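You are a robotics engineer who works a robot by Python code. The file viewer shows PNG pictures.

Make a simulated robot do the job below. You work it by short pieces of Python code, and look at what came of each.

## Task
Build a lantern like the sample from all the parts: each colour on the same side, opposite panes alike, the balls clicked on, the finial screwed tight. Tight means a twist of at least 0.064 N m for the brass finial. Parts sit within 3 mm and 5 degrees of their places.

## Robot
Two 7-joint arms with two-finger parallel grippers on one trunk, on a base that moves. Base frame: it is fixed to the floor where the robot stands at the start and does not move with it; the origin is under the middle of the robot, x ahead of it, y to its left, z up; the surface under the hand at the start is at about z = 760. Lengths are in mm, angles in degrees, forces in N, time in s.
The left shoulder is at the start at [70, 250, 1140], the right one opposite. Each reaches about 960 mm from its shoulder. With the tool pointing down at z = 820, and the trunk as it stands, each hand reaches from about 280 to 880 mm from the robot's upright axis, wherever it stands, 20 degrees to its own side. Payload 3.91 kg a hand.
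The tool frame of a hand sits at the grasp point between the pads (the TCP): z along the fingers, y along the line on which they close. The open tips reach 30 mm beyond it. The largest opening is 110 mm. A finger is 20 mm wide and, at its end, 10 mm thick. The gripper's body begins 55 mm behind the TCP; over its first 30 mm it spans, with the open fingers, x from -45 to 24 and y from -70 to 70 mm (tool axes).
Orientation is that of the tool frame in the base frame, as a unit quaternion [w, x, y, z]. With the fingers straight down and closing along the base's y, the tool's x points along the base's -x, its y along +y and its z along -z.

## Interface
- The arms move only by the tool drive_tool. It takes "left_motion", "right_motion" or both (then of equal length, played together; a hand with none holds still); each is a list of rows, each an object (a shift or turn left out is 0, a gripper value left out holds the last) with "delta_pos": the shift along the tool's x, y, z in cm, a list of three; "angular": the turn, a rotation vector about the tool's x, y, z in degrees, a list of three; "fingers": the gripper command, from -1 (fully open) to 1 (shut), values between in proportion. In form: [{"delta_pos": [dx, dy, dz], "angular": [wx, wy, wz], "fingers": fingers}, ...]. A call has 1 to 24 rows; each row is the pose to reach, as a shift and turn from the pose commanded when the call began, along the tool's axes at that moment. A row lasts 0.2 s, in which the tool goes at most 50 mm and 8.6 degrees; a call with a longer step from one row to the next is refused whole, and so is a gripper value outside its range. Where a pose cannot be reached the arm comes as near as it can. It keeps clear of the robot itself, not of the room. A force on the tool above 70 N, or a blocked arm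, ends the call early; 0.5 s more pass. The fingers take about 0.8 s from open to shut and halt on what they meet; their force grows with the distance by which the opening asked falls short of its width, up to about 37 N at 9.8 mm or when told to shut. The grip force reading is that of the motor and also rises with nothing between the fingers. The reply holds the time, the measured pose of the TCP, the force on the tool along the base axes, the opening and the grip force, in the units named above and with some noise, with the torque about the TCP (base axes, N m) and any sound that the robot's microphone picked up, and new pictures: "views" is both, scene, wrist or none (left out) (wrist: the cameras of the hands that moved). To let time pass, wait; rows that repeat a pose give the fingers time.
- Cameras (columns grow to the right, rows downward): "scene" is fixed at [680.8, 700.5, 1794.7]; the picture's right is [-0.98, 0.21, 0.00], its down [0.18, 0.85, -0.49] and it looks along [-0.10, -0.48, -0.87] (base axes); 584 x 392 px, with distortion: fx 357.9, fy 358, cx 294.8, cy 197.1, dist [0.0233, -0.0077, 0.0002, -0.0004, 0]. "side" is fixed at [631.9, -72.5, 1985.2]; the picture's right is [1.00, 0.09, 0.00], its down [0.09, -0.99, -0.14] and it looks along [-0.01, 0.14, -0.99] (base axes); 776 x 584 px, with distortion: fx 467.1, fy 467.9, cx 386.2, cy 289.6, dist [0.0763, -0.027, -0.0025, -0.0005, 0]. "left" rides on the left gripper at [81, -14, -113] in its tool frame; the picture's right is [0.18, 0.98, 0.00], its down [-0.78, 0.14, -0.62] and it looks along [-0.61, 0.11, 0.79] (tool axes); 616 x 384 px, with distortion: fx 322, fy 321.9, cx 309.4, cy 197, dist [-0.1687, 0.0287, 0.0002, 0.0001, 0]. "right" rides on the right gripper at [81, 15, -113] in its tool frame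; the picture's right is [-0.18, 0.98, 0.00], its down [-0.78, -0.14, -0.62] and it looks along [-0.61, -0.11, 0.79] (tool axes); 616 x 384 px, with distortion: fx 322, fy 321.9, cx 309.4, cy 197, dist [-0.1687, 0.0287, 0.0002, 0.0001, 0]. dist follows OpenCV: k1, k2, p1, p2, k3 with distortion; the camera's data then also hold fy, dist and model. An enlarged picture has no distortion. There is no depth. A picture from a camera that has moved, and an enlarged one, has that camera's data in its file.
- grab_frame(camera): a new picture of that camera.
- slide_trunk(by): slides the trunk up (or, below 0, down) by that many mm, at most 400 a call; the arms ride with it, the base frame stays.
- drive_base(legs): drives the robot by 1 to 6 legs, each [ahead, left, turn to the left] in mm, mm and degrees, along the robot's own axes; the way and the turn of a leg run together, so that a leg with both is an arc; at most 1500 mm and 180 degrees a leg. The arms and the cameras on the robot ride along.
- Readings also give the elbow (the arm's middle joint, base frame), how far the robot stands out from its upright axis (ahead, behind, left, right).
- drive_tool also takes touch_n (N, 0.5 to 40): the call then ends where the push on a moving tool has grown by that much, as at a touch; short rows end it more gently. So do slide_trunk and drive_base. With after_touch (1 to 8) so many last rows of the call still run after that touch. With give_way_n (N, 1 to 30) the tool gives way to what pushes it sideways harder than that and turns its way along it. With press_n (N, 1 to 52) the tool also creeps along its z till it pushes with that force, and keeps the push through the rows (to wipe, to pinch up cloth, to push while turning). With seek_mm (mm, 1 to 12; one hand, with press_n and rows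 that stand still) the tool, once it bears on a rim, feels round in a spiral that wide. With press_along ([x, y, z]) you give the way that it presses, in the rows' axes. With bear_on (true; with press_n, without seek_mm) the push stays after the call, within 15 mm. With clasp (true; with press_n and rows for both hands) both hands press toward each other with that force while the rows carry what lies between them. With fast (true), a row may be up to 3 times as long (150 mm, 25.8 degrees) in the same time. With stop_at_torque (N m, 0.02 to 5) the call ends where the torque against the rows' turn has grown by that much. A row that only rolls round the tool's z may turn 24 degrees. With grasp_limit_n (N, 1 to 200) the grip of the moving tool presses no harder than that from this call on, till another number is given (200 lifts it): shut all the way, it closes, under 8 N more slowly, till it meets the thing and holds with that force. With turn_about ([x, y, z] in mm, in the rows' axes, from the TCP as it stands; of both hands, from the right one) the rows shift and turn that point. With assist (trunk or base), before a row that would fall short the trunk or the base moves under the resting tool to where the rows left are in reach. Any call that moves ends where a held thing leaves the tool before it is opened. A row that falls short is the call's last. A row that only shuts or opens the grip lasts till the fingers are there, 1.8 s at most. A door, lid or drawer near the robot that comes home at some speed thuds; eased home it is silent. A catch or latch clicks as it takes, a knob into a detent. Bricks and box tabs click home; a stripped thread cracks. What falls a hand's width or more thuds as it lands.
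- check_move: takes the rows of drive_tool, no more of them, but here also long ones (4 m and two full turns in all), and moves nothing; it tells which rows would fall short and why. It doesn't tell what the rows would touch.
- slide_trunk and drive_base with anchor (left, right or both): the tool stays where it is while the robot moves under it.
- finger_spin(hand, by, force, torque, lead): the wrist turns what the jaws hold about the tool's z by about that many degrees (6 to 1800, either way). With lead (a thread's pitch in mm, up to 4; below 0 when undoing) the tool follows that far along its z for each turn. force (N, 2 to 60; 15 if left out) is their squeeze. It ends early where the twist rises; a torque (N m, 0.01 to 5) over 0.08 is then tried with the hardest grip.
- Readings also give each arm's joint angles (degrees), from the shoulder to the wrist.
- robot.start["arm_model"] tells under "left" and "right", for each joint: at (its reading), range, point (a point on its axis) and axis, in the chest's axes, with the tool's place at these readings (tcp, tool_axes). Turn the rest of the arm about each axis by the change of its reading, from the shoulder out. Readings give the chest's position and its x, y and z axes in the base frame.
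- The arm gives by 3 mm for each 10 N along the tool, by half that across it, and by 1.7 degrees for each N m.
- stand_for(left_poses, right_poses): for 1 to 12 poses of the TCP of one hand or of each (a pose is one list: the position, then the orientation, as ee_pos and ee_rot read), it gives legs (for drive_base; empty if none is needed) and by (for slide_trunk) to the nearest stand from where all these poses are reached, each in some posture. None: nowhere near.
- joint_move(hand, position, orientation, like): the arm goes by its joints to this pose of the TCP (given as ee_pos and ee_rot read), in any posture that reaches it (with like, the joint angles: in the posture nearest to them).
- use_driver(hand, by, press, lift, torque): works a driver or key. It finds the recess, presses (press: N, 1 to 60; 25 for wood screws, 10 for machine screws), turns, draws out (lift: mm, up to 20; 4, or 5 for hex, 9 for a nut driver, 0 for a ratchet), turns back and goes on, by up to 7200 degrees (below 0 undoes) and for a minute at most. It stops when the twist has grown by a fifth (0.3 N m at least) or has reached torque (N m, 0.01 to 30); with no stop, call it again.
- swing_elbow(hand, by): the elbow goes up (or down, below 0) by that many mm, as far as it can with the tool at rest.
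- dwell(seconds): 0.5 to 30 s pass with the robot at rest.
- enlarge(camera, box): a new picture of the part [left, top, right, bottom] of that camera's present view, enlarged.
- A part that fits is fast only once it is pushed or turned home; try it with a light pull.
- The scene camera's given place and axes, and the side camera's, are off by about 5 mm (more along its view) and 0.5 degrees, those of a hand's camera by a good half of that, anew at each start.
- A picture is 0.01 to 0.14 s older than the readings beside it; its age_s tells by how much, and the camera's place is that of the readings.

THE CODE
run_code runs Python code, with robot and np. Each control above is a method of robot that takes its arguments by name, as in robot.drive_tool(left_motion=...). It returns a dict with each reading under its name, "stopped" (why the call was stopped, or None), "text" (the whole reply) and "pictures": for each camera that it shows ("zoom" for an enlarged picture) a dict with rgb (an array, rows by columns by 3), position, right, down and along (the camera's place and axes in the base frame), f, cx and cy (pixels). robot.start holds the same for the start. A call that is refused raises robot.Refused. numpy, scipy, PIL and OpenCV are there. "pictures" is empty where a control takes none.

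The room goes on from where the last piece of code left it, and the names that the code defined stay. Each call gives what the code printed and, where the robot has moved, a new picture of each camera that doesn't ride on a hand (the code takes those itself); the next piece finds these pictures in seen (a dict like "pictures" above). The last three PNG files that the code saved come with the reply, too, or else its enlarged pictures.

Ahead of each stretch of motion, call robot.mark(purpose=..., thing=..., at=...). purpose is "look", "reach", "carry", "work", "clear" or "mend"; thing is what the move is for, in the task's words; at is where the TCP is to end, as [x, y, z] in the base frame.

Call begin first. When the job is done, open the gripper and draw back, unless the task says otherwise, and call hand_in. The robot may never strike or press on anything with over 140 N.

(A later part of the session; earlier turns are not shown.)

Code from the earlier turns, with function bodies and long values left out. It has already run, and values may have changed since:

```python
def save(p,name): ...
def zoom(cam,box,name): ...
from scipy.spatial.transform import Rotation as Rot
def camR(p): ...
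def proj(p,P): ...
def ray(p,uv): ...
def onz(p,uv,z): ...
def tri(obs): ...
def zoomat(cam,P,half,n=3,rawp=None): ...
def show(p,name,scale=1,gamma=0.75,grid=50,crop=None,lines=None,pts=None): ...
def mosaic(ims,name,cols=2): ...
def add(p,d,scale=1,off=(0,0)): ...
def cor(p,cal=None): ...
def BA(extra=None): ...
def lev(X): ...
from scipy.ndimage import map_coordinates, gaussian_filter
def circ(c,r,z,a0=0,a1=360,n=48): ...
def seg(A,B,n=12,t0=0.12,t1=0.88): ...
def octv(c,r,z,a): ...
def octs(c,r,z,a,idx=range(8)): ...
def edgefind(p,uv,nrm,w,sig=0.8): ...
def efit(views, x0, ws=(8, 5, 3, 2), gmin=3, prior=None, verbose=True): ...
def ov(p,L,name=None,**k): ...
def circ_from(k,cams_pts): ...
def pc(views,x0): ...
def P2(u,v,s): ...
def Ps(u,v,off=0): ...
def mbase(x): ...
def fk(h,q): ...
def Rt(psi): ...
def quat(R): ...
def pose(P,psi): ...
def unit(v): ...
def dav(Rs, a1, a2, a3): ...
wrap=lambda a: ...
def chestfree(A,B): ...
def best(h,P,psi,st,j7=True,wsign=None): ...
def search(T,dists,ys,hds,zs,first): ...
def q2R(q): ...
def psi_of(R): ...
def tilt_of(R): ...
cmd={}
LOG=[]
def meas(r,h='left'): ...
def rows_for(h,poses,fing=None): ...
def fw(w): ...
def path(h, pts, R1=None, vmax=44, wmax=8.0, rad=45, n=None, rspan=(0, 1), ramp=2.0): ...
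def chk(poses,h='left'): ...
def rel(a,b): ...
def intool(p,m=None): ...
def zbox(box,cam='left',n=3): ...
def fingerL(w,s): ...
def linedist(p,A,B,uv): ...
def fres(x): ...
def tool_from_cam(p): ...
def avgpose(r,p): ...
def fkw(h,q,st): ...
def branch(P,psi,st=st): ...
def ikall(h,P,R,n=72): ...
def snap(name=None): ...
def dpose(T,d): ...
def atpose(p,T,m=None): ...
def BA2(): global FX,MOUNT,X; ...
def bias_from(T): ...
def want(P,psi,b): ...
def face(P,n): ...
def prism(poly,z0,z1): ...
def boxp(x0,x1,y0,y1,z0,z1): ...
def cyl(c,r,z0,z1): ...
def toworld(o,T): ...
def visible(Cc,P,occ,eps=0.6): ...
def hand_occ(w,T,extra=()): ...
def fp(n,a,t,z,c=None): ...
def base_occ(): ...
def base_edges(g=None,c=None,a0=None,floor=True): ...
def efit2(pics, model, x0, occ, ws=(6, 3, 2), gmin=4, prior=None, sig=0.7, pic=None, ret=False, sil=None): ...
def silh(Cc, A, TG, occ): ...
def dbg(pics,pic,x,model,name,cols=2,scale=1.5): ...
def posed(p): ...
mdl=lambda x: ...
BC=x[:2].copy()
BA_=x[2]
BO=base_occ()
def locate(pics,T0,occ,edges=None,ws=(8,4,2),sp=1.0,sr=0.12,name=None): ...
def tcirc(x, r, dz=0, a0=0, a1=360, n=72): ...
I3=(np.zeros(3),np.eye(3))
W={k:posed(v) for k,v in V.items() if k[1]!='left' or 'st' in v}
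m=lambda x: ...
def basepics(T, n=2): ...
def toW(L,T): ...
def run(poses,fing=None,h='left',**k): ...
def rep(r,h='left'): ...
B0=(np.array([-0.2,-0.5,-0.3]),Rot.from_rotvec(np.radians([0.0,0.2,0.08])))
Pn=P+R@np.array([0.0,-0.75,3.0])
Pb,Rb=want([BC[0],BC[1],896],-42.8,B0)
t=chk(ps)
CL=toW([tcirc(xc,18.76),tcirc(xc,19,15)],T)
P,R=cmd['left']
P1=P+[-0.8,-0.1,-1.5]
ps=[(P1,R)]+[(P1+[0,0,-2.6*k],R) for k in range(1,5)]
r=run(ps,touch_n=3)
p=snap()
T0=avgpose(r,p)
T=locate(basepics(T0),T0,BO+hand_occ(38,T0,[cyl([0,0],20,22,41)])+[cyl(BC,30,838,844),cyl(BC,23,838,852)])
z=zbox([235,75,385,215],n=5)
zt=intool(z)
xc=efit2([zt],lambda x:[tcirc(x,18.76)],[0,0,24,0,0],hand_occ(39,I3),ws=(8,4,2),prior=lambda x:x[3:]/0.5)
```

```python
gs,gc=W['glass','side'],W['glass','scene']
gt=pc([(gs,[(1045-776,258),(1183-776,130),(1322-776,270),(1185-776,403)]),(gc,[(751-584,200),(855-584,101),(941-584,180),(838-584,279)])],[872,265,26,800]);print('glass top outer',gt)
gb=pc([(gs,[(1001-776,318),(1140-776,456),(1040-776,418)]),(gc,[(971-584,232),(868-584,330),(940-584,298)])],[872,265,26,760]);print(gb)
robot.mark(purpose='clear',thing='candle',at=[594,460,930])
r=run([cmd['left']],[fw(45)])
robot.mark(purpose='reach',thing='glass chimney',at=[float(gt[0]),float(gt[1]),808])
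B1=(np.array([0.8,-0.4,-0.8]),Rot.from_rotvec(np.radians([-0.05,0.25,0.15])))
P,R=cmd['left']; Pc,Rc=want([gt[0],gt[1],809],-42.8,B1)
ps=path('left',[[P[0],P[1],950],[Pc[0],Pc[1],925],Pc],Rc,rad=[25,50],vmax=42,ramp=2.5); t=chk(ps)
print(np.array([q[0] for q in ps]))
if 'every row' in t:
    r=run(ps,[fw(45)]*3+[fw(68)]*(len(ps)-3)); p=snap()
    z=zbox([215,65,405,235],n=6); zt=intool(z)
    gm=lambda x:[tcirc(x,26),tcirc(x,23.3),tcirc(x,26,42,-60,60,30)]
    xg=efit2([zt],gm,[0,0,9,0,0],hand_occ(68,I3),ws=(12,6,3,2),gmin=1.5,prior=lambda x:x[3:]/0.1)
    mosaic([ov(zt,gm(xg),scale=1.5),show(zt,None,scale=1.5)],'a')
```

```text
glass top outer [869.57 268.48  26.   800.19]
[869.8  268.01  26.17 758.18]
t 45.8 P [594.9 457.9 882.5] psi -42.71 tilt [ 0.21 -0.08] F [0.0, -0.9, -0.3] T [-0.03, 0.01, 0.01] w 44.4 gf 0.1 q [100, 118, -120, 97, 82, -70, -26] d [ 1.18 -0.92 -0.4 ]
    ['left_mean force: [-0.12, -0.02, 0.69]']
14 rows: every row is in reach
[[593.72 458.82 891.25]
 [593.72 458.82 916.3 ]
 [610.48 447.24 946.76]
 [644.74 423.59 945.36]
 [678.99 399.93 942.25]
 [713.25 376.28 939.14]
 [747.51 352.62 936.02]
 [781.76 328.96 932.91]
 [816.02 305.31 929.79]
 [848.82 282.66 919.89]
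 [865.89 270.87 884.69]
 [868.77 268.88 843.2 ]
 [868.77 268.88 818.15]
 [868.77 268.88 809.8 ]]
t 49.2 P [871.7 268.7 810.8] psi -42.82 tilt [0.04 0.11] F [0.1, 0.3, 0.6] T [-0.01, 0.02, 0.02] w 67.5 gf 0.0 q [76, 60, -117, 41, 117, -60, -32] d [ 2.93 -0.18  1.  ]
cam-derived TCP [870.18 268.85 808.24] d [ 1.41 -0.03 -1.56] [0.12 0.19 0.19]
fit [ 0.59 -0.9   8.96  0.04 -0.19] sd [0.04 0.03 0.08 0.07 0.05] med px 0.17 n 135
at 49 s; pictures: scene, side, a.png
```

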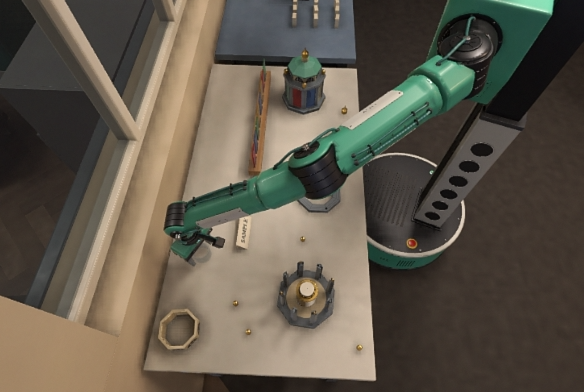

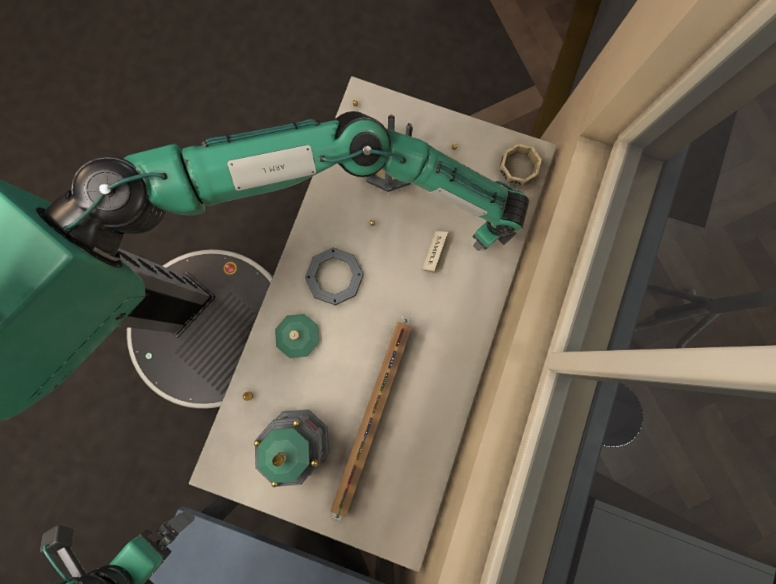

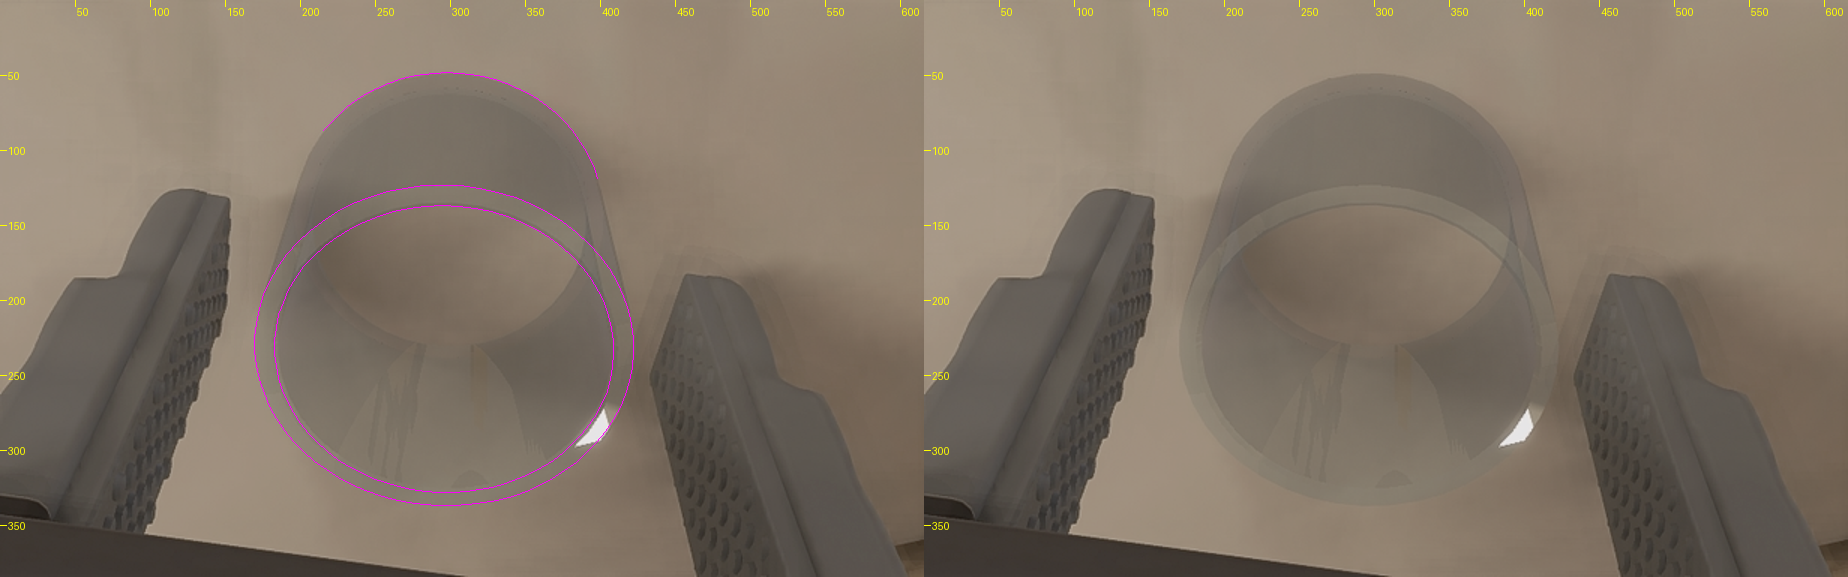

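```python
P,R=cmd['left']; Pn=P+R@np.array([0.3,-0.8,0.0])
r=run([(Pn,R),(Pn,R)],[fw(60),1.0],grasp_limit_n=14)
assert 49<r['left_grip_width']<54
robot.mark(purpose='carry',thing='glass chimney onto the holder',at=[594.1,460.1,893.5])
B0=(np.array([-0.2,0.4,-0.9]),Rot.from_rotvec(np.radians([0.0,0.25,0.1])))
Pb,Rb=want([594.0,459.7,907.5],-42.8,B0)
ps=path('left',[[Pn[0]-10,Pn[1]+7,930],[Pb[0],Pb[1],980],Pb],Rb,rad=[70,25],vmax=42,ramp=3.5); t=chk(ps)
print(np.array([q[0] for q in ps])[-7:])
HOLD=[cyl(BC,30,838,844),cyl(BC,23,838,860)]
if 'every row' in t:
    r=run(ps); p=snap(); T0=avgpose(r,p)
    T=locate(basepics(T0),T0,BO+hand_occ(52,T0,[cyl([0,0],27,8,52)])+HOLD)
    z=zbox([215,55,405,235],n=6); zt=intool(z)
    xg=efit2([zt],gm,[0.3,0,9,0,0],hand_occ(53,I3),ws=(5,3,2),gmin=1.5,prior=lambda x:x[3:]/0.5)
    zw=atpose(z,T); print('glass bottom',toW([tcirc(xg,0,42)],T)[0][0])
    mosaic([ov(zw,toW(gm(xg),T)+[circ([593.9,459.6],28.7,842.7)],scale=1.5),show(zt,None,scale=1.5)],'a')
```

```text
t 51.1 P [868.8 269.1 808.9] psi -42.82 tilt [ 0.11 -0.04] F [0.0, 0.1, -0.1] T [-0.03, -0.03, 0.03] w 51.7 gf 11.1 q [76, 60, -116, 41, 117, -60, -33] d [ 0.79  0.6  -0.9 ]
15 rows: every row is in reach
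[[691.6  391.44 961.54]
 [657.88 414.93 967.93]
 [624.15 438.43 974.32]
 [596.13 457.95 961.67]
 [594.2  459.3  932.17]
 [594.2  459.3  914.34]
 [594.2  459.3  908.4 ]]
t 54.5 P [593.4 459.8 908.5] psi -42.82 tilt [0.08 0.21] F [0.0, 0.0, -0.7] T [0.03, -0.01, -0.02] w 51.7 gf 10.6 q [104, 120, -116, 99, 81, -77, -26] d [-0.8  0.5  0.1]
cam-derived TCP [593.17 460.97 908.1 ] d [-1.03  1.67 -0.3 ] [ 0.17  0.14 -0.01]
fit [ 0.01 -0.41  0.32  0.01  0.04 -0.09] sd [0.03 0.03 0.07 0.02 0.02 0.02] med px 0.17 n 341
located [593.29 459.98 908.62] psi -42.95 tilt [0.06 0.2 ] bias [-0.91  0.68  0.22] [ 0.2   0.19 -0.05]
fit [ 0.37 -0.11  7.54 -0.02 -0.11] sd [0.05 0.03 0.09 0.1  0.06] med px 0.17 n 130
glass bottom [593.07 460.29 859.08]
at 55 s; pictures: scene, side, a.png
```

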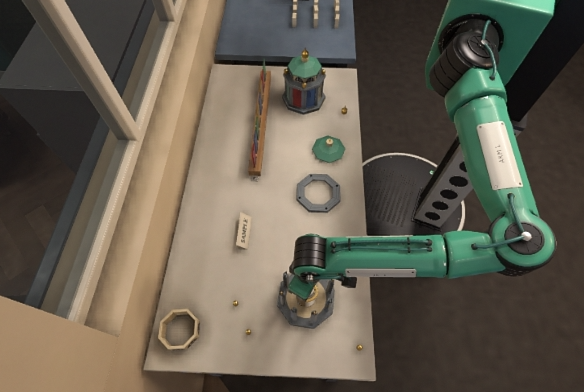

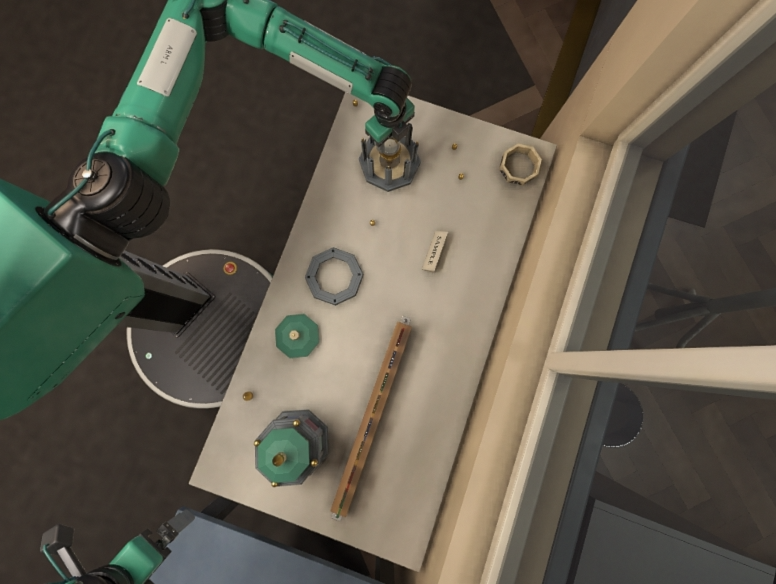

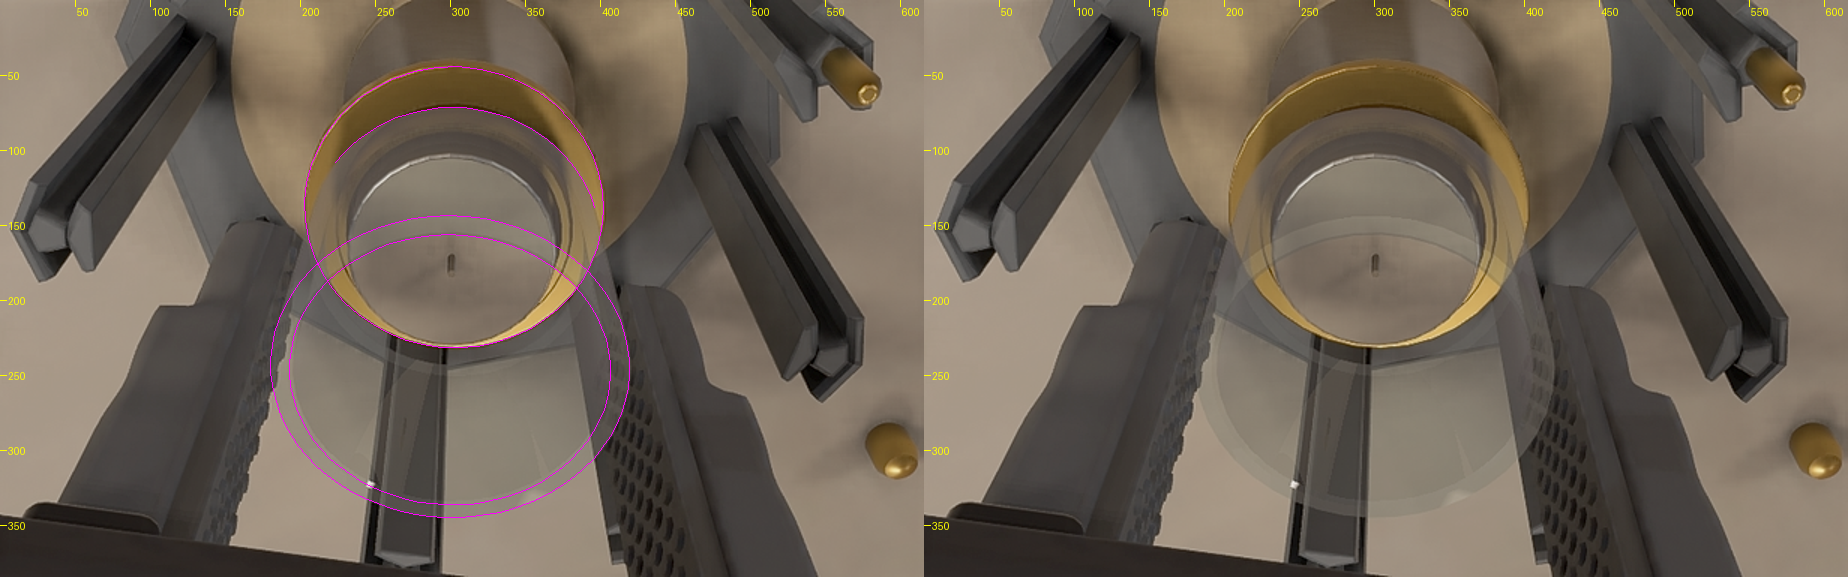

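```python
P,R=cmd['left']; P1=P+[0.35,-0.35,-3]
ps=[(P1,R)]+[(P1+[0,0,-3.1*k],R) for k in range(1,6)]
r=run(ps,touch_n=3); p=snap(); T0=avgpose(r,p)
T=locate(basepics(T0),T0,BO+hand_occ(52,T0,[cyl([0,0],27,8,52)])+HOLD)
print('glass bottom',toW([tcirc(xg,0,42)],T)[0][0]); z=zbox([215,55,405,235]); show(z,'a',scale=1.5)
```

```text
t 56.5 P [594.3 459.3 892.7] psi -42.82 tilt [0.08 0.21] F [0.1, 0.0, 1.5] T [-0.03, -0.01, -0.01] w 51.7 gf 11.5 q [104, 119, -119, 98, 81, -74, -26] d [-0.25  0.35  0.  ]
    ["stopped in row 6 (left hand): the force on the tool changed by as much as was asked; the commanded pose now lies on the row's line, as far along as the tool got"]
cam-derived TCP [595.03 460.47 891.32] d [ 0.48  1.52 -1.38] [ 0.17  0.12 -0.09]
fit [-0.6  -0.02  0.32  0.    0.06 -0.02] sd [0.02 0.03 0.06 0.02 0.02 0.02] med px 0.17 n 332
located [594.06 459.87 892.33] psi -42.93 tilt [0.05 0.2 ] bias [-0.49  0.92 -0.37] [ 0.2   0.2  -0.03]
glass bottom [593.82 460.17 842.79]
at 56 s; pictures: scene, side, a.png
```

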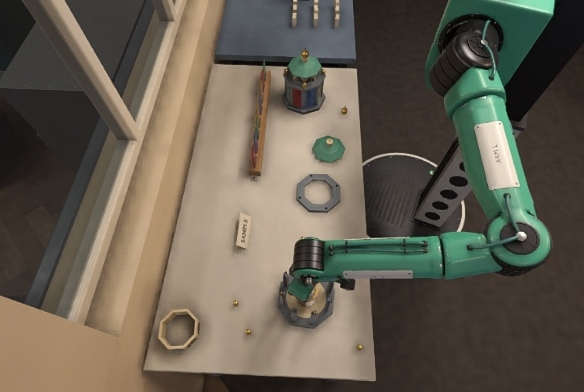

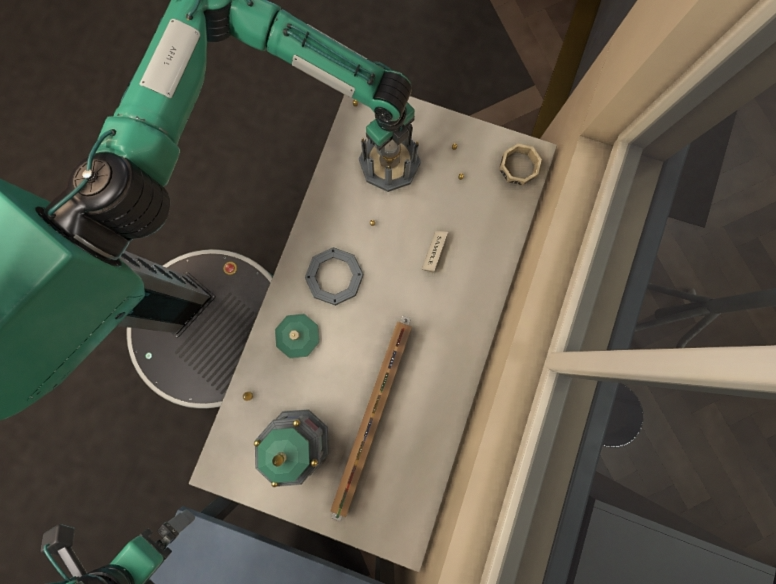

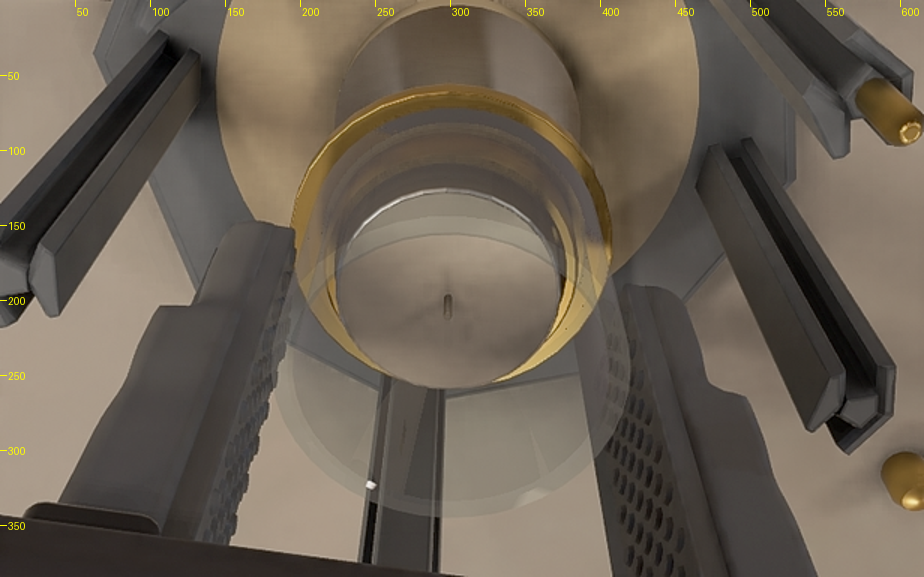

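```python
r1,r2,s1,s2,l1=[W[k] for k in [('rack1','right'),('rack2','right'),('rack1','side'),('rack2','side'),('rack1','left')]]
pp=np.array([q[0] for q in [tri([(r1,P2(829,440,2)),(s1,Ps(443,210)),(l1,P2(511,468,2))]),tri([(r1,P2(694,433,2)),(s1,Ps(376,403)),(l1,P2(357,416,2))]),
tri([(r1,P2(651,429,2)),(s1,Ps(353,466)),(l1,P2(305,398,2))]),tri([(r1,P2(514,422,2)),(s1,Ps(285,663)),(l1,P2(140,343,2))]),
tri([(r1,P2(471,418,2)),(s1,Ps(262,728))]),tri([(r1,P2(333,411,2)),(s1,Ps(193,926))]),
tri([(r2,P2(819,1244-770,2)),(s2,Ps(1294,266,760))]),tri([(r2,P2(690,1236-770,2)),(s2,Ps(1223,470,760))]),
tri([(r2,P2(474,1222-770,2)),(s2,Ps(1105,807,760))]),tri([(r2,P2(339,1214-770,2)),(s2,Ps(1031,1016,760))])]])
cs=(pp[0::2]+pp[1::2])/2; co=np.polyfit([0,1,2,4,6],cs,1); print(co,np.linalg.norm(co[0]),np.linalg.norm(pp[0::2]-pp[1::2],axis=1))
RK=[np.r_[co[1][:2]+k*co[0][:2],860.0] for k in range(8)]; RPSI=np.degrees(np.arctan2(co[0][1],co[0][0])); print(RPSI,RK[0],RK[7])
COL=['red','blue','green','yellow','blue','yellow','red','green']
robot.mark(purpose='clear',thing='glass chimney',at=[594,460,940])
r=run([cmd['left']],[fw(60)])
BR=(np.array([0.0,-0.5,-0.7]),Rot.from_rotvec(np.radians([0.0,0.25,0.0])))
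def reach_pane(k,wopen,zup=955):
    robot.mark(purpose='reach',thing=COL[k]+' pane',at=[float(RK[k][0]),float(RK[k][1]),862])
    P,R=cmd['left']; Pc,Rc=want(RK[k]+[0,0,2],RPSI,BR)
    ps=path('left',[[P[0],P[1],zup],[Pc[0],Pc[1],950],Pc],Rc,rad=[20,35],vmax=47,ramp=2.5,rspan=(0.1,0.85)); t=chk(ps)
    assert 'every row' in t
    return run(ps,[fw(wopen)]*3+[fw(22)]*(len(ps)-3))
r=reach_pane(0,60); p=snap()
PH=98.0
def pane_pts(x,H=None):
    # x: top centre xyz, rotation about tool x,y,z (deg); tool frame
    Rr=Rot.from_rotvec(np.radians(x[3:6])).as_matrix(); H=H or PH
    return lambda a,b,c: Rr@np.array([22*a,2*b,H*c])+x[:3]
def pane_edges(x,H=None,bottom=True,zmax=0.98):
    c=pane_pts(x,H)
    L=[seg(c(1,-1,0),c(1,-1,1),30,.02,zmax),seg(c(1,1,0),c(1,1,1),30,.02,zmax),seg(c(1,-1,0),c(1,1,0),8,.25,.75),seg(c(-1,-1,0),c(-1,1,0),8,.25,.75),seg(c(1,1,0),c(-1,1,0),12,.05,.95),seg(c(1,-1,0),c(-1,-1,0),12,.05,.95),seg(c(-1,-1,0),c(-1,-1,1),30,.02,zmax)]
    if bottom: L+=[seg(c(1,-1,1),c(1,1,1),8,.25,.75),seg(c(1,-1,1),c(-1,-1,1),20,.05,.95)]
    return L
z=zbox([270,60,350,240],n=4); z1=zbox([270,60,350,150],n=4); z2=zbox([270,150,350,240],n=4)
x0=np.array([0,0,2,0,0,0.]); mosaic([ov(intool(q),pane_edges(x0),scale=1.5) for q in (z1,z2)]+[show(q,None,scale=1.5) for q in (z1,z2)],'a'); show(p,'b',scale=2)
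```

```text
[[-14.44 -56.15  -0.21]
 [662.93 -15.77 860.46]] 57.98152818466332 [43.8  43.93 43.61 43.87 44.13]
-104.42496623799724 [662.93 -15.77 860.  ] [ 561.83 -408.84  860.  ]
t 57.0 P [594.  459.5 892.2] psi -42.82 tilt [0.08 0.21] F [0.1, 0.7, 0.0] T [-0.01, 0.01, 0.0] w 59.8 gf 0.1 q [104, 119, -119, 98, 81, -74, -26] d [-0.55  0.55 -0.5 ]
    ['left_mean force: [-0.06, -0.28, 0.15]']
16 rows: every row is in reach
t 60.9 P [662.3 -15.4 861.8] psi -104.70 tilt [ 0.05 -0.25] F [0.0, -1.0, -0.5] T [-0.02, 0.01, 0.01] w 23.7 gf 0.1 q [90, 59, -119, 97, 86, -61, -30] d [-0.63 -0.13 -0.9 ]
cam-derived TCP [662.55 -14.25 859.48] d [-0.38  1.01 -3.22] [-0.13  0.23 -0.17]
at 61 s; pictures: scene, side, a.png, b.png
```

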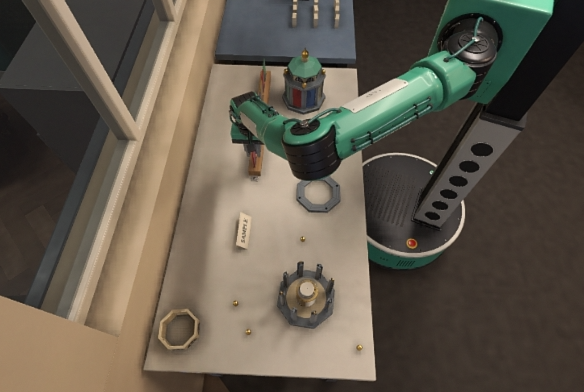

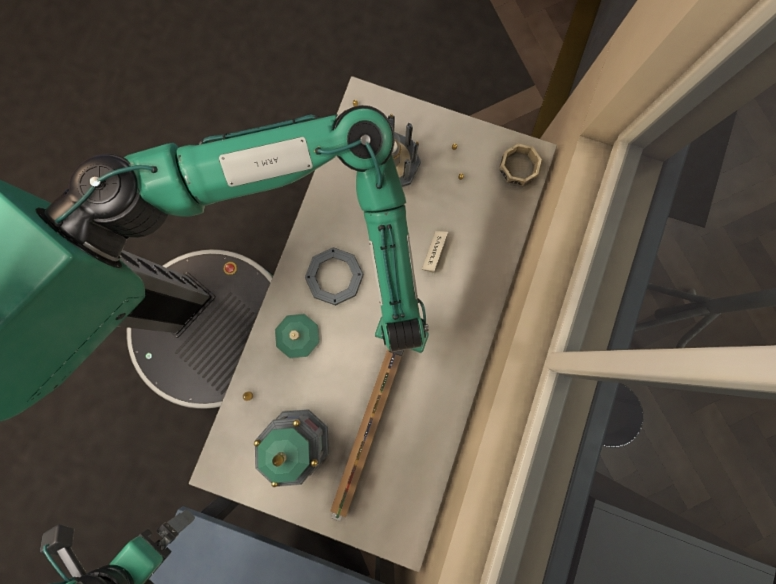

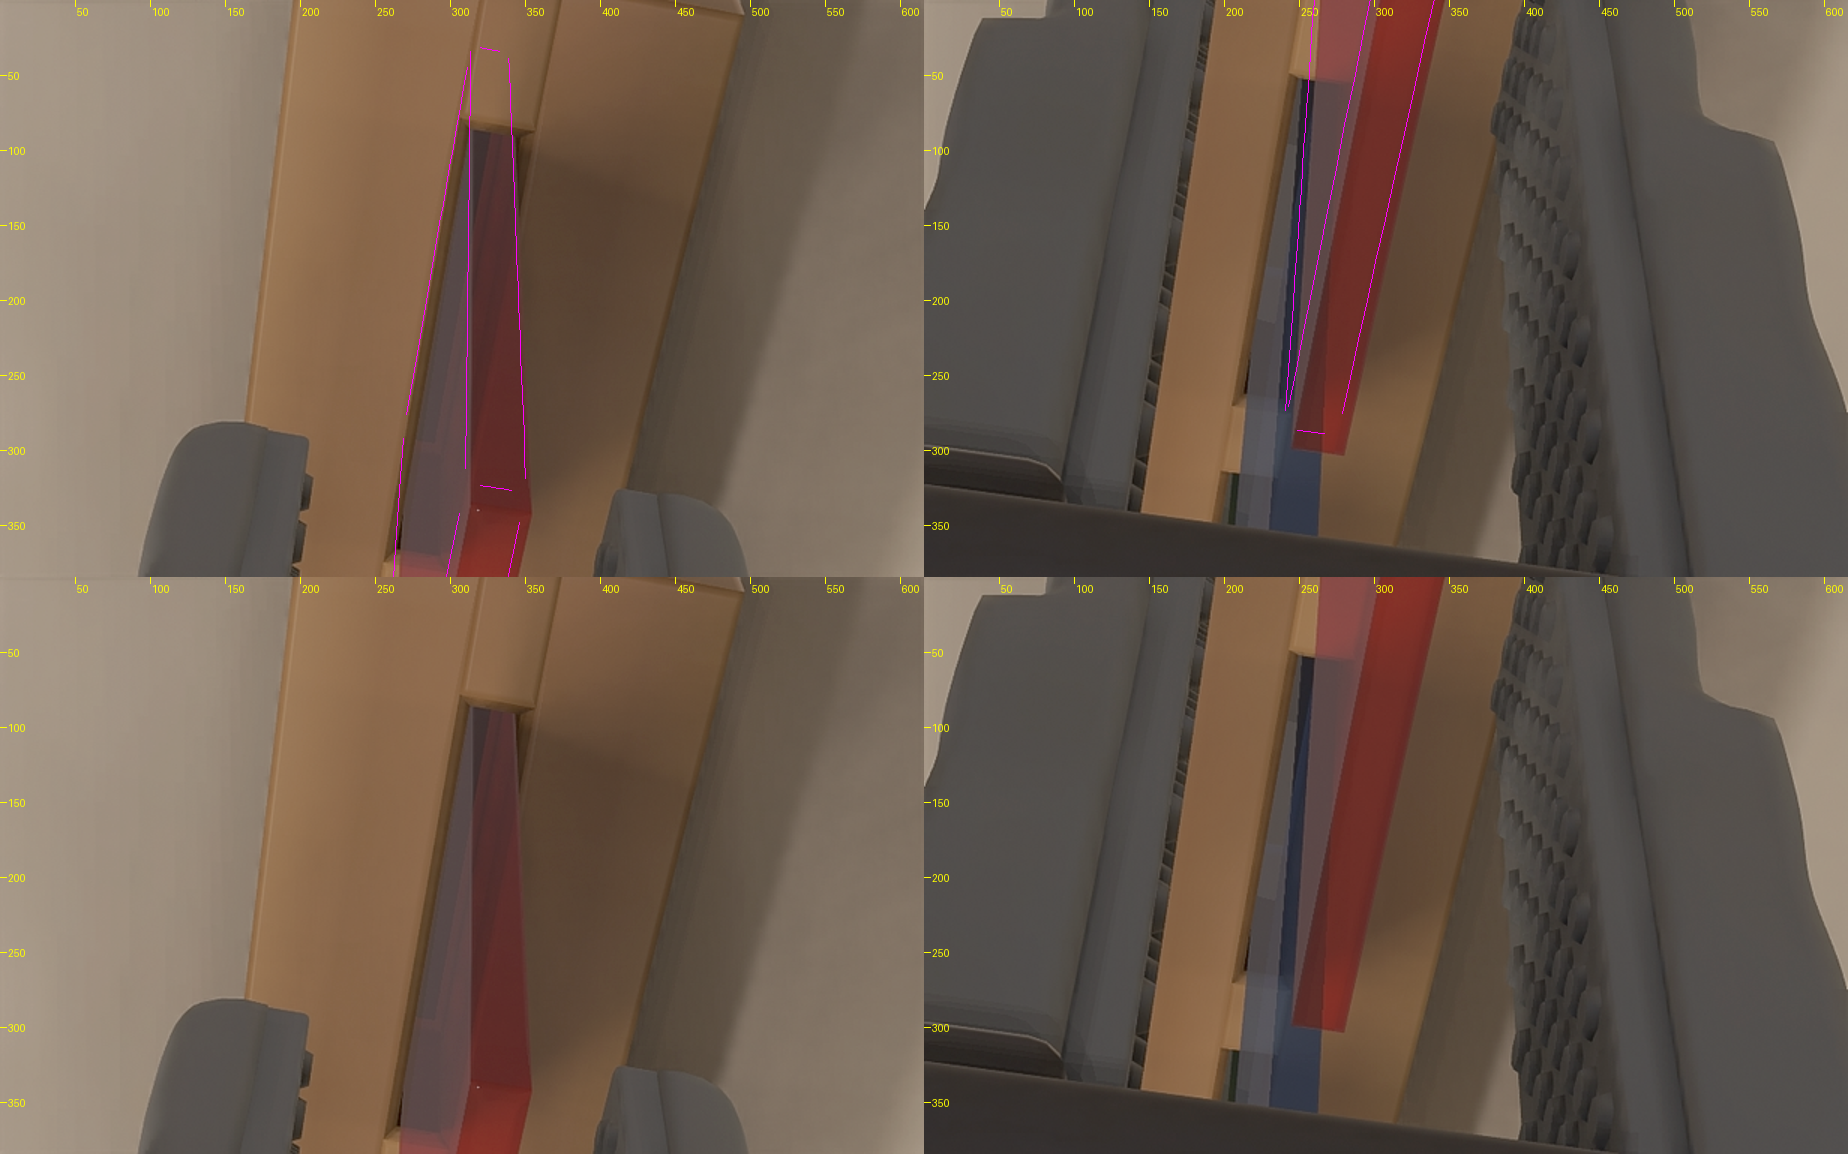

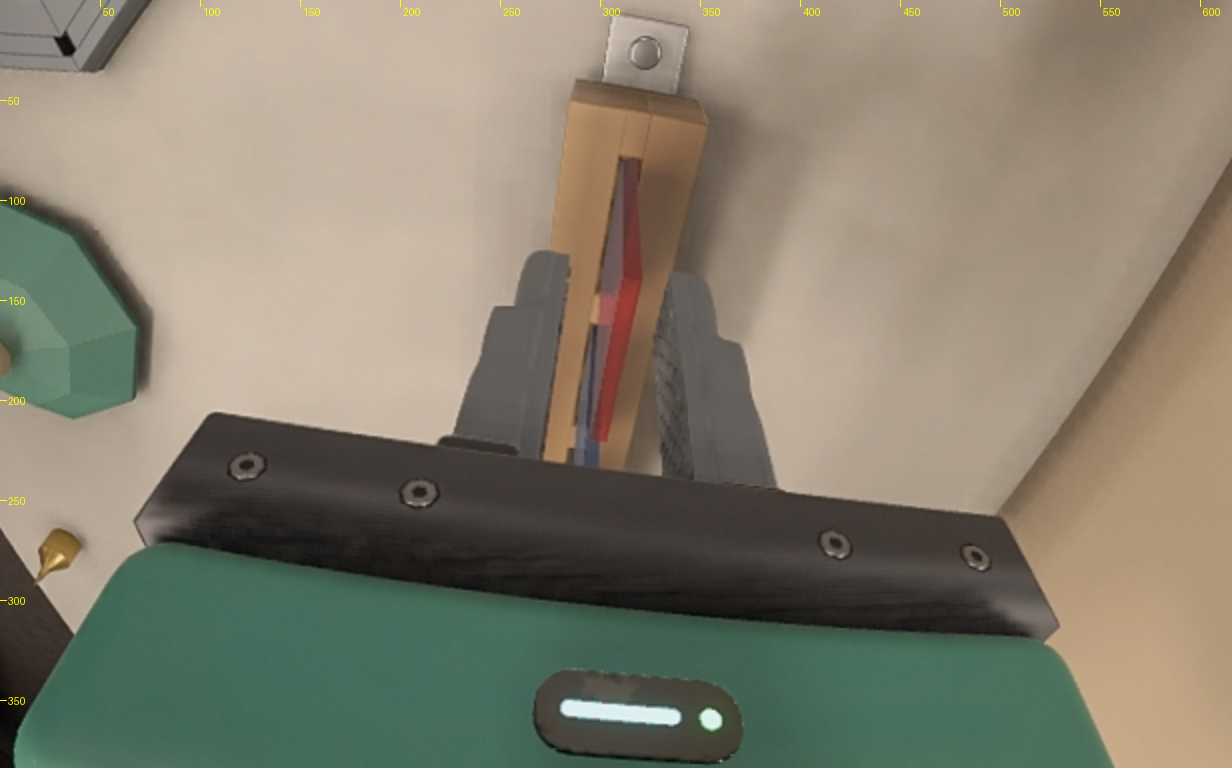

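```python
import itertools
def score(pics,L,occ=None):
    A=np.vstack(L); TG=np.vstack([unit(np.gradient(l,axis=0)) for l in L]); wts=np.concatenate([np.full(len(l),1/len(l)) for l in L]); tot=0
    for p in pics:
        if p.get('_g') is None:
            s=gaussian_filter(p['rgb'].astype(np.float32),(1.6,1.6,0)); p['_g']=(np.gradient(s,axis=1),np.gradient(s,axis=0))
        uv=proj(p,A); tg=unit(proj(p,A+0.05*TG)-uv); H,Wd=p['rgb'].shape[:2]
        ok=(uv[:,0]>2)&(uv[:,0]<Wd-3)&(uv[:,1]>2)&(uv[:,1]<H-3)
        i=uv[ok].round().astype(int); g=-tg[ok,1:2]*p['_g'][0][i[:,1],i[:,0]]+tg[ok,0:1]*p['_g'][1][i[:,1],i[:,0]]
        tot+=(np.sqrt(np.linalg.norm(g,axis=1))*wts[ok]).sum()
    return tot
def coarse(pics,model,x0,grid):
    best_=(-1,None)
    for d in itertools.product(*grid.values()):
        x=np.array(x0,float); x[list(grid)]+=d; s=score(pics,model(x))
        if s>best_[0]: best_=(s,x)
    return best_[1]
def pane_in_rack(name='a'):
    pics=[intool(zbox(b,n=4)) for b in ([270,60,350,150],[270,150,350,240])]
    m=lambda x:pane_edges(x,bottom=False,zmax=0.65)[:6]
    x=coarse(pics,m,[0,0,1.2,0,0,0],{0:np.arange(-3,3.1,0.4),1:np.arange(-3,3.1,0.25)})
    x=efit2(pics,m,x,[],ws=(6,3,2),gmin=2,prior=lambda x:np.r_[(x[2]-1.2)/1.5,x[3]/1.0,x[4]/0.15,x[5]/1.0])
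    if name: mosaic([ov(q,m(x),scale=1.2) for q in pics],name)
    return x
xp=pane_in_rack()
```

```text
fit [-0.9   0.58  0.95  0.01 -0.04 -0.27] sd [0.13 0.03 0.2  0.04 0.12 0.05] med px 0.13 n 99
at 61 s; pictures: a.png
```

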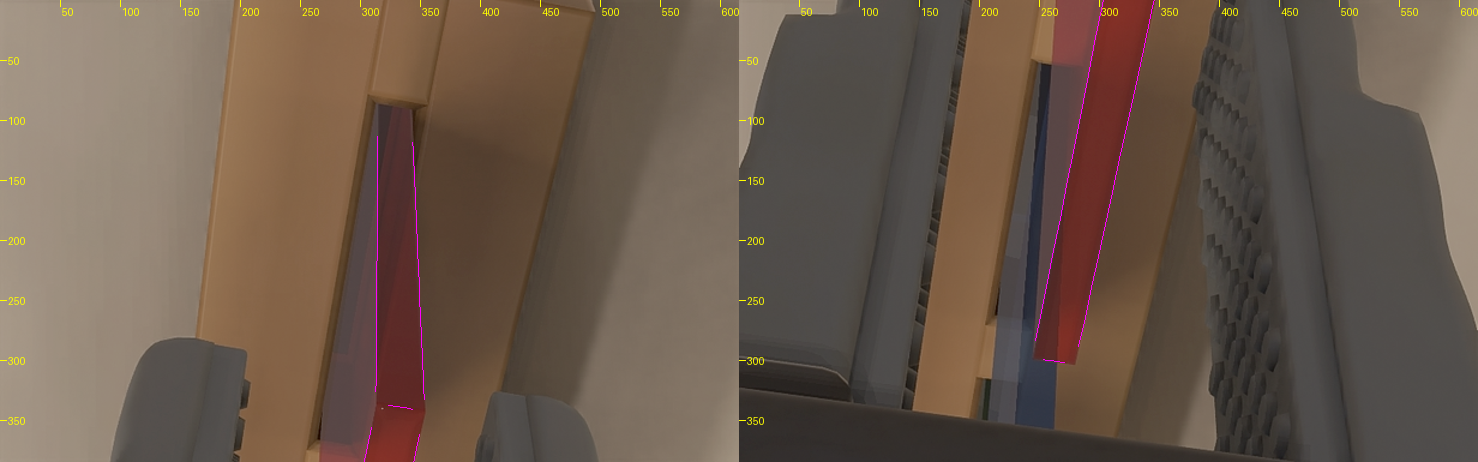

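```python
DONE=[]
def pane_occ(): return [prism([fp(n,59.5,-22,0),fp(n,64.3,-22,0),fp(n,64.3,22,0),fp(n,59.5,22,0)],780,874) for n in DONE]
HOLD=[cyl(BC,30,838,844),cyl(BC,27,838,886)]
def slot_psi(n): return (n+90+170)%180-170
def peg_side(n): return 1 if round((n+22.5-BA_)/45)%2==0 else -1
def grip_and_carry(k,n,xp,bias):
    P,R=cmd['left']; Pn=P+R@np.array([xp[0],xp[1],0.0])
    r=run([(Pn,R),(Pn,R)],[fw(12),1.0],grasp_limit_n=25)
    assert 1<r['left_grip_width']<5.5
    tgt=fp(n,62,0,874.3+1)
    robot.mark(purpose='carry',thing=COL[k]+' pane into its grooves',at=[float(v) for v in tgt])
    Pb,Rb=want(fp(n,62,-1.5*peg_side(n),879.5+PH+xp[2]),slot_psi(n),bias)
    d=unit(np.r_[Pb[:2]-Pn[:2],0]); 
    ps=path('left',[Pn+[0,0,70],Pb-d*130+[0,0,42],Pb+[0,0,42],Pb],Rb,rad=[28,60,18],vmax=47,ramp=3.2,rspan=(0.09,0.88))
    A=np.array([q[0] for q in ps]); t=chk(ps); assert 'every row' in t
    near=np.linalg.norm(A[:,:2]-BC,axis=1)<115; off=np.linalg.norm(A[:,:2]-Pb[:2],axis=1)>1.0
    print('lowest pane edge over base',(A[near&off,2]-PH-1).min().round(1),'first rows',(A[:4]-Pn).round(1).tolist())
    return run(ps)
def hover_measure(n,name='a'):
    global T,xq
    p=snap(); T0=avgpose(LOG[-1],p)
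    T=locate(basepics(T0),T0,BO+hand_occ(4,T0,[boxp(-23,23,-3,3,-2,102)])+HOLD)
    pics=[intool(zbox(b,n=4)) for b in ([270,55,350,150],[270,150,350,240])]
    m=lambda x:pane_edges(x[:6],x[6])[:6]+pane_edges(x[:6],x[6])[7:8]
    x=coarse(pics,m,[0,0,1.0,0,0,0,PH],{0:np.arange(-1.6,1.7,0.4),1:np.arange(-0.5,0.6,0.25),3:[-0.4,-0.2,0,0.2,0.4],6:[-2,-1,0,1,2]})
    xq=efit2(pics,m,x,[],ws=(5,3,2),gmin=2,prior=lambda x:np.r_[(x[2]-1.0)/1.5,x[3]/1.0,x[4]/0.2,x[5]/1.0,(x[6]-PH)/PHS])
    c=pane_pts(xq[:6],xq[6]); Q=np.array([c(1,0,1),c(-1,0,1),c(1,0,0),c(-1,0,0)])@T[1].T+T[0]
    f=face(Q,n); print('pane (a,t): bottom',f[:2].round(2).tolist(),'top',f[2:].round(2).tolist(),'z',Q[:2,2])
    if name: mosaic([ov(q,m(xq),scale=1.3) for q in pics]+[show(p,None,scale=1.3),show(zoomat('side',fp(n,62,0,900),55),None,scale=0.86)],name)
    return Q
PHS=2.0
n=BA_+67.5
r=grip_and_carry(0,n,xp,B0); Q=hover_measure(n)
```

```text
t 62.0 P [662.2 -15.8 862.1] psi -104.63 tilt [0.2 0.3] F [-0.6, 0.0, 1.7] T [-0.03, 0.01, 0.0] w 2.9 gf 35.5 q [90, 58, -119, 97, 86, -62, -30] d [-1.07  0.48 -0.6 ]
17 rows: every row is in reach
lowest pane edge over base 909.1 first rows [[0.0, 0.0, 7.2], [0.0, 0.0, 28.9], [-0.7, 8.0, 63.0], [-4.3, 49.6, 80.9]]
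t 65.8 P [617.5 518.5 979. ] psi -20.28 tilt [0.25 0.07] F [0.0, 0.7, -0.6] T [0.01, -0.01, 0.02] w 3.3 gf 22.9 q [108, 120, -107, 90, 81, -89, -14] d [ 0.23  1.27 -0.35]
cam-derived TCP [615.05 518.   978.33] d [-2.22  0.77 -1.02] [-0.11  0.1   0.2 ]
fit [-0.17 -0.26 -0.33  0.1   0.09 -0.04] sd [0.08 0.07 0.07 0.03 0.03 0.03] med px 0.19 n 313
located [616.11 517.99 978.34] psi -20.30 tilt [0.11 0.08] bias [-1.16  0.76 -1.02] [0.08 0.14 0.14]
fit [ -0.14  -0.02   1.31  -0.03   0.13  -0.11 100.46] sd [0.32 0.08 0.66 0.04 0.17 0.09 1.05] med px 0.18 n 85
pane (a,t): bottom [[62.17, 21.49], [62.28, -22.51]] top [[61.93, 21.39], [62.04, -22.61]] z [876.59 876.55]
at 66 s; pictures: scene, side, a.png
```

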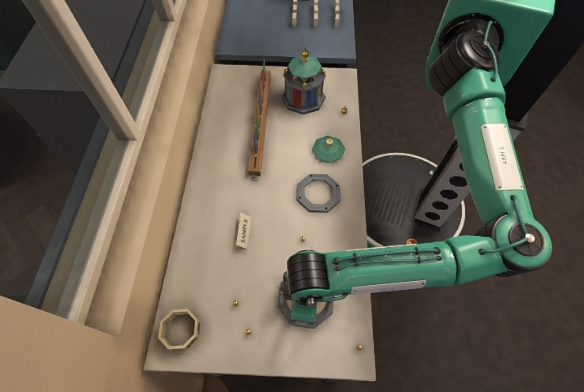

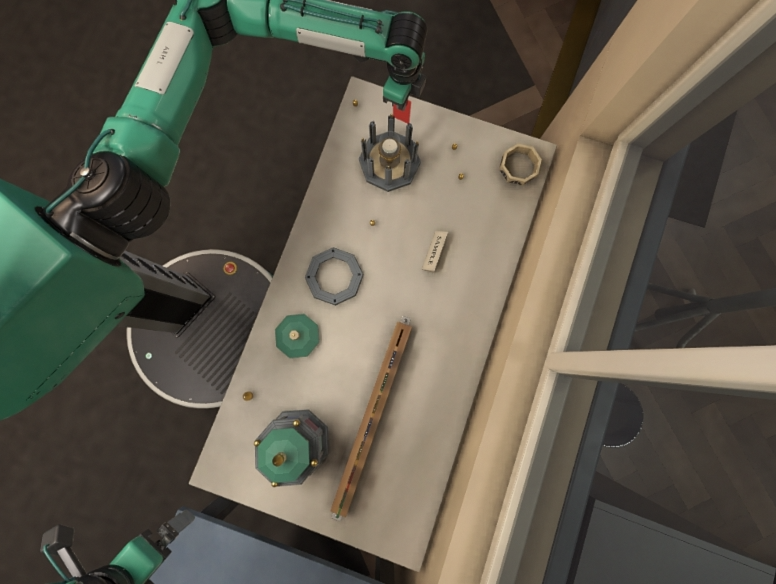

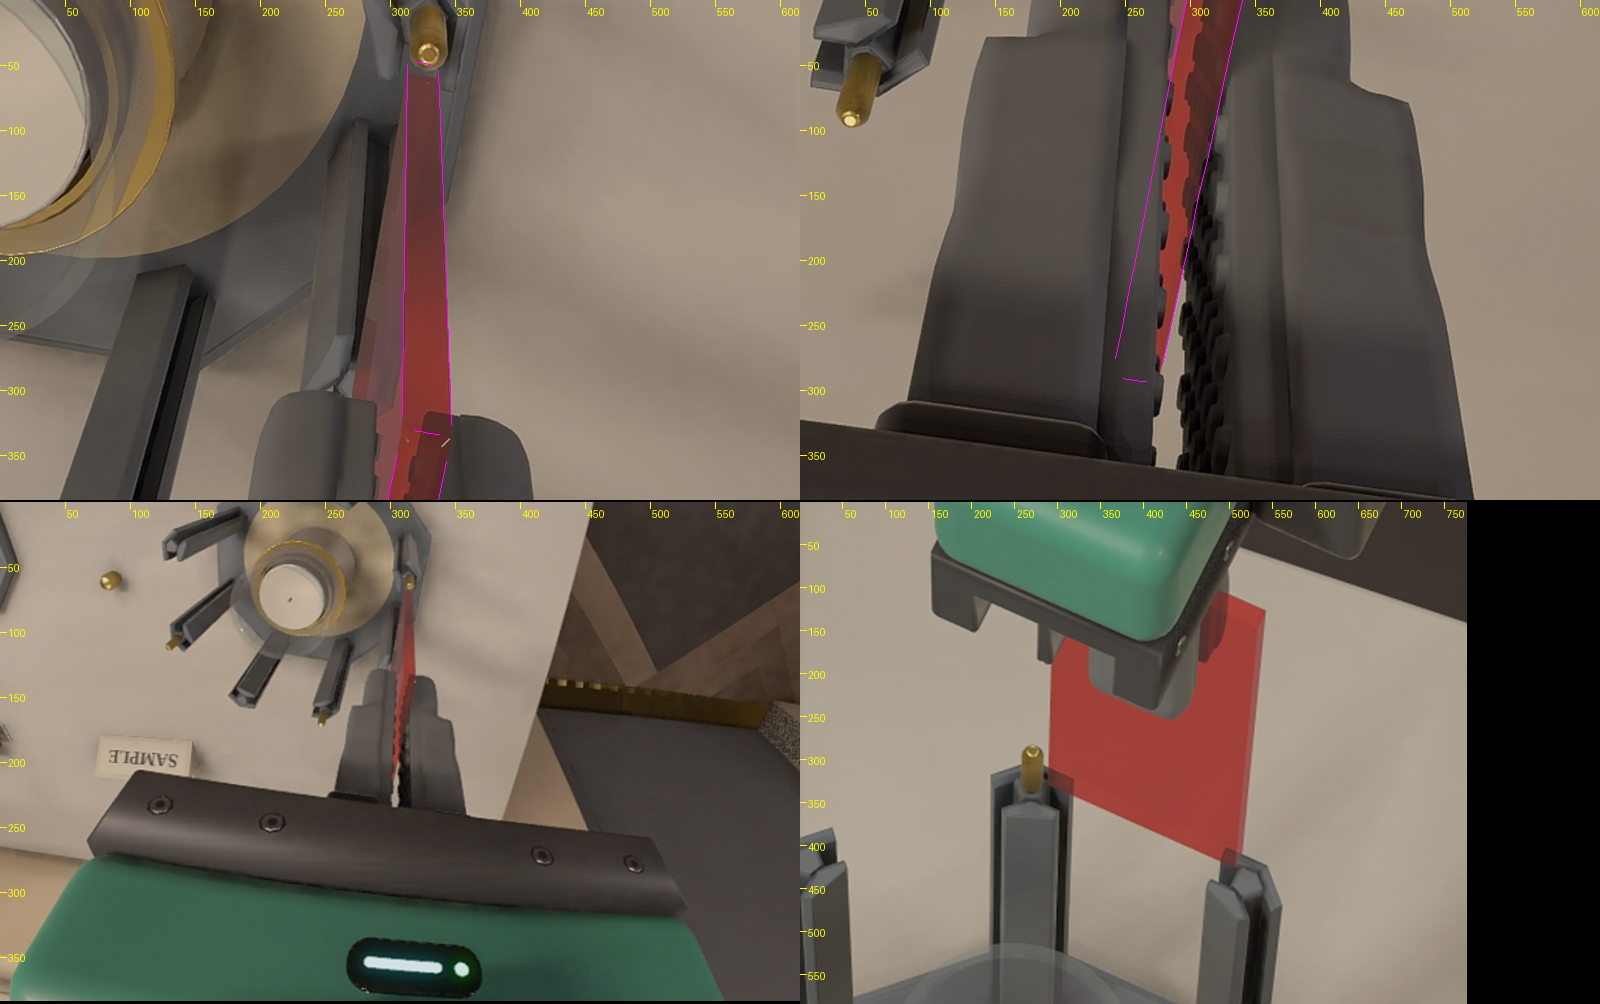

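```python
def chroma(p,k=260):
    q={a:b for a,b in p.items() if not a.startswith('_')}; f=p['rgb'].astype(float)+8
    q['rgb']=np.clip(f/f.sum(2,keepdims=True)*k*1.5,0,255); return q
def shiftcam(p,d):
    q=dict(p); q['position']=p['position']+np.r_[d[0],d[1],0]; return q
def toolframe(p,T):
    q=dict(p); q['position']=T[1].T@(p['position']-T[0]); q['right'],q['down'],q['along']=(T[1].T@camR(p)).T; return q
def side_view(cam,P,half,occ):
    z=cor(zoomat(cam,P,half,n=4)); E=base_edges()
    d=efit2([z],lambda x:E,np.zeros(2),occ,ws=(4,2),pic=shiftcam,sil=silh,prior=lambda x:x/1.0); return shiftcam(z,d)
def pane_fit(n,name='a',z0=1.0):
    global xq
    hand=[zbox(b,n=4) for b in ([270,55,350,150],[270,150,350,240])]
    wr=[cyl([0,0],48,-260,-100),boxp(30,105,-35,10,-150,-100)]
    zs=side_view('side',fp(n,55,0,T[0][2]-70),62,BO+hand_occ(4,T,[boxp(-23,23,-3,3,-2,102)]+wr)+HOLD)
    pics=[chroma(intool(h)) for h in hand]+[chroma(toolframe(zs,T))]
    HOc=[boxp(-46,24.5,-58,58,-112,-53.5),boxp(-11,11,-13,-2.2,-55,31),boxp(-11,11,2.2,13,-55,31)]+wr
    Ti=(-T[1].T@T[0],T[1].T); Bt=[toworld(o,Ti) for o in BO]
    def m(x):
        c=pane_pts(x[:6],x[6]); L=[]
        for a in (1,-1):
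            for b in (1,-1): L.append(seg(c(a,b,0),c(a,b,1),24,.02,.98))
            for h in (0,1): L.append(seg(c(a,-1,h),c(a,1,h),6,.25,.75))
        for b in (1,-1):
            for h in (0,1): L.append(seg(c(1,b,h),c(-1,b,h),20,.04,.96))
        return L
    def sil(Cc,A,TG,occ):
        c=pane_pts(xs[:6],xs[6]); Rr=Rot.from_rotvec(np.radians(xs[3:6])).as_matrix(); o=[toworld(boxp(-22,22,-2,2,0,xs[6]),(xs[:3],Rr))]
        A=np.vstack(m(xs)); v=unit(A-Cc); s=unit(np.cross(v,TG)+1e-9)
        return visible(Cc,A+0.15*s+150*v,o,0.01)|visible(Cc,A-0.15*s+150*v,o,0.01)
    xs=np.array([0,0,z0,0,0,0,PH])
    pr=lambda x:np.r_[(x[0])/0.7,x[1]/0.2,(x[2]-z0)/0.6,x[3]/0.5,x[4]/0.25,x[5]/0.5,(x[6]-PH)/PHS]
    xq=efit2(pics,m,xs,HOc+Bt,ws=(9,5,3,2),gmin=1.5,prior=pr,sil=sil,sig=1.0)
    c=pane_pts(xq[:6],xq[6]); Q=np.array([c(1,0,1),c(-1,0,1),c(1,0,0),c(-1,0,0)])@T[1].T+T[0]
    f=face(Q,n); print('pane (a,t): bottom',f[:2].round(2).tolist(),'top',f[2:].round(2).tolist(),'z',Q[:2,2])
    if name: dbg([intool(hand[0]),intool(hand[1]),toolframe(zs,T)],lambda p,x:p,xq,m,name,cols=3,scale=1.0)
    return Q
Q=pane_fit(n)
```

```text
fit [ 0.09 -0.16] sd [0.02 0.04] med px 0.18 n 101
fit [-0.23  0.07  0.93 -0.22  0.11  0.03 97.26] sd [0.28 0.2  0.58 0.35 0.18 0.21 1.26] med px 0.22 n 44
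pane (a,t): bottom [[62.63, 21.35], [62.64, -22.65]] top [[62.07, 21.29], [62.08, -22.71]] z [880.16 880.14]
at 66 s; pictures: none, as the robot has not moved
```

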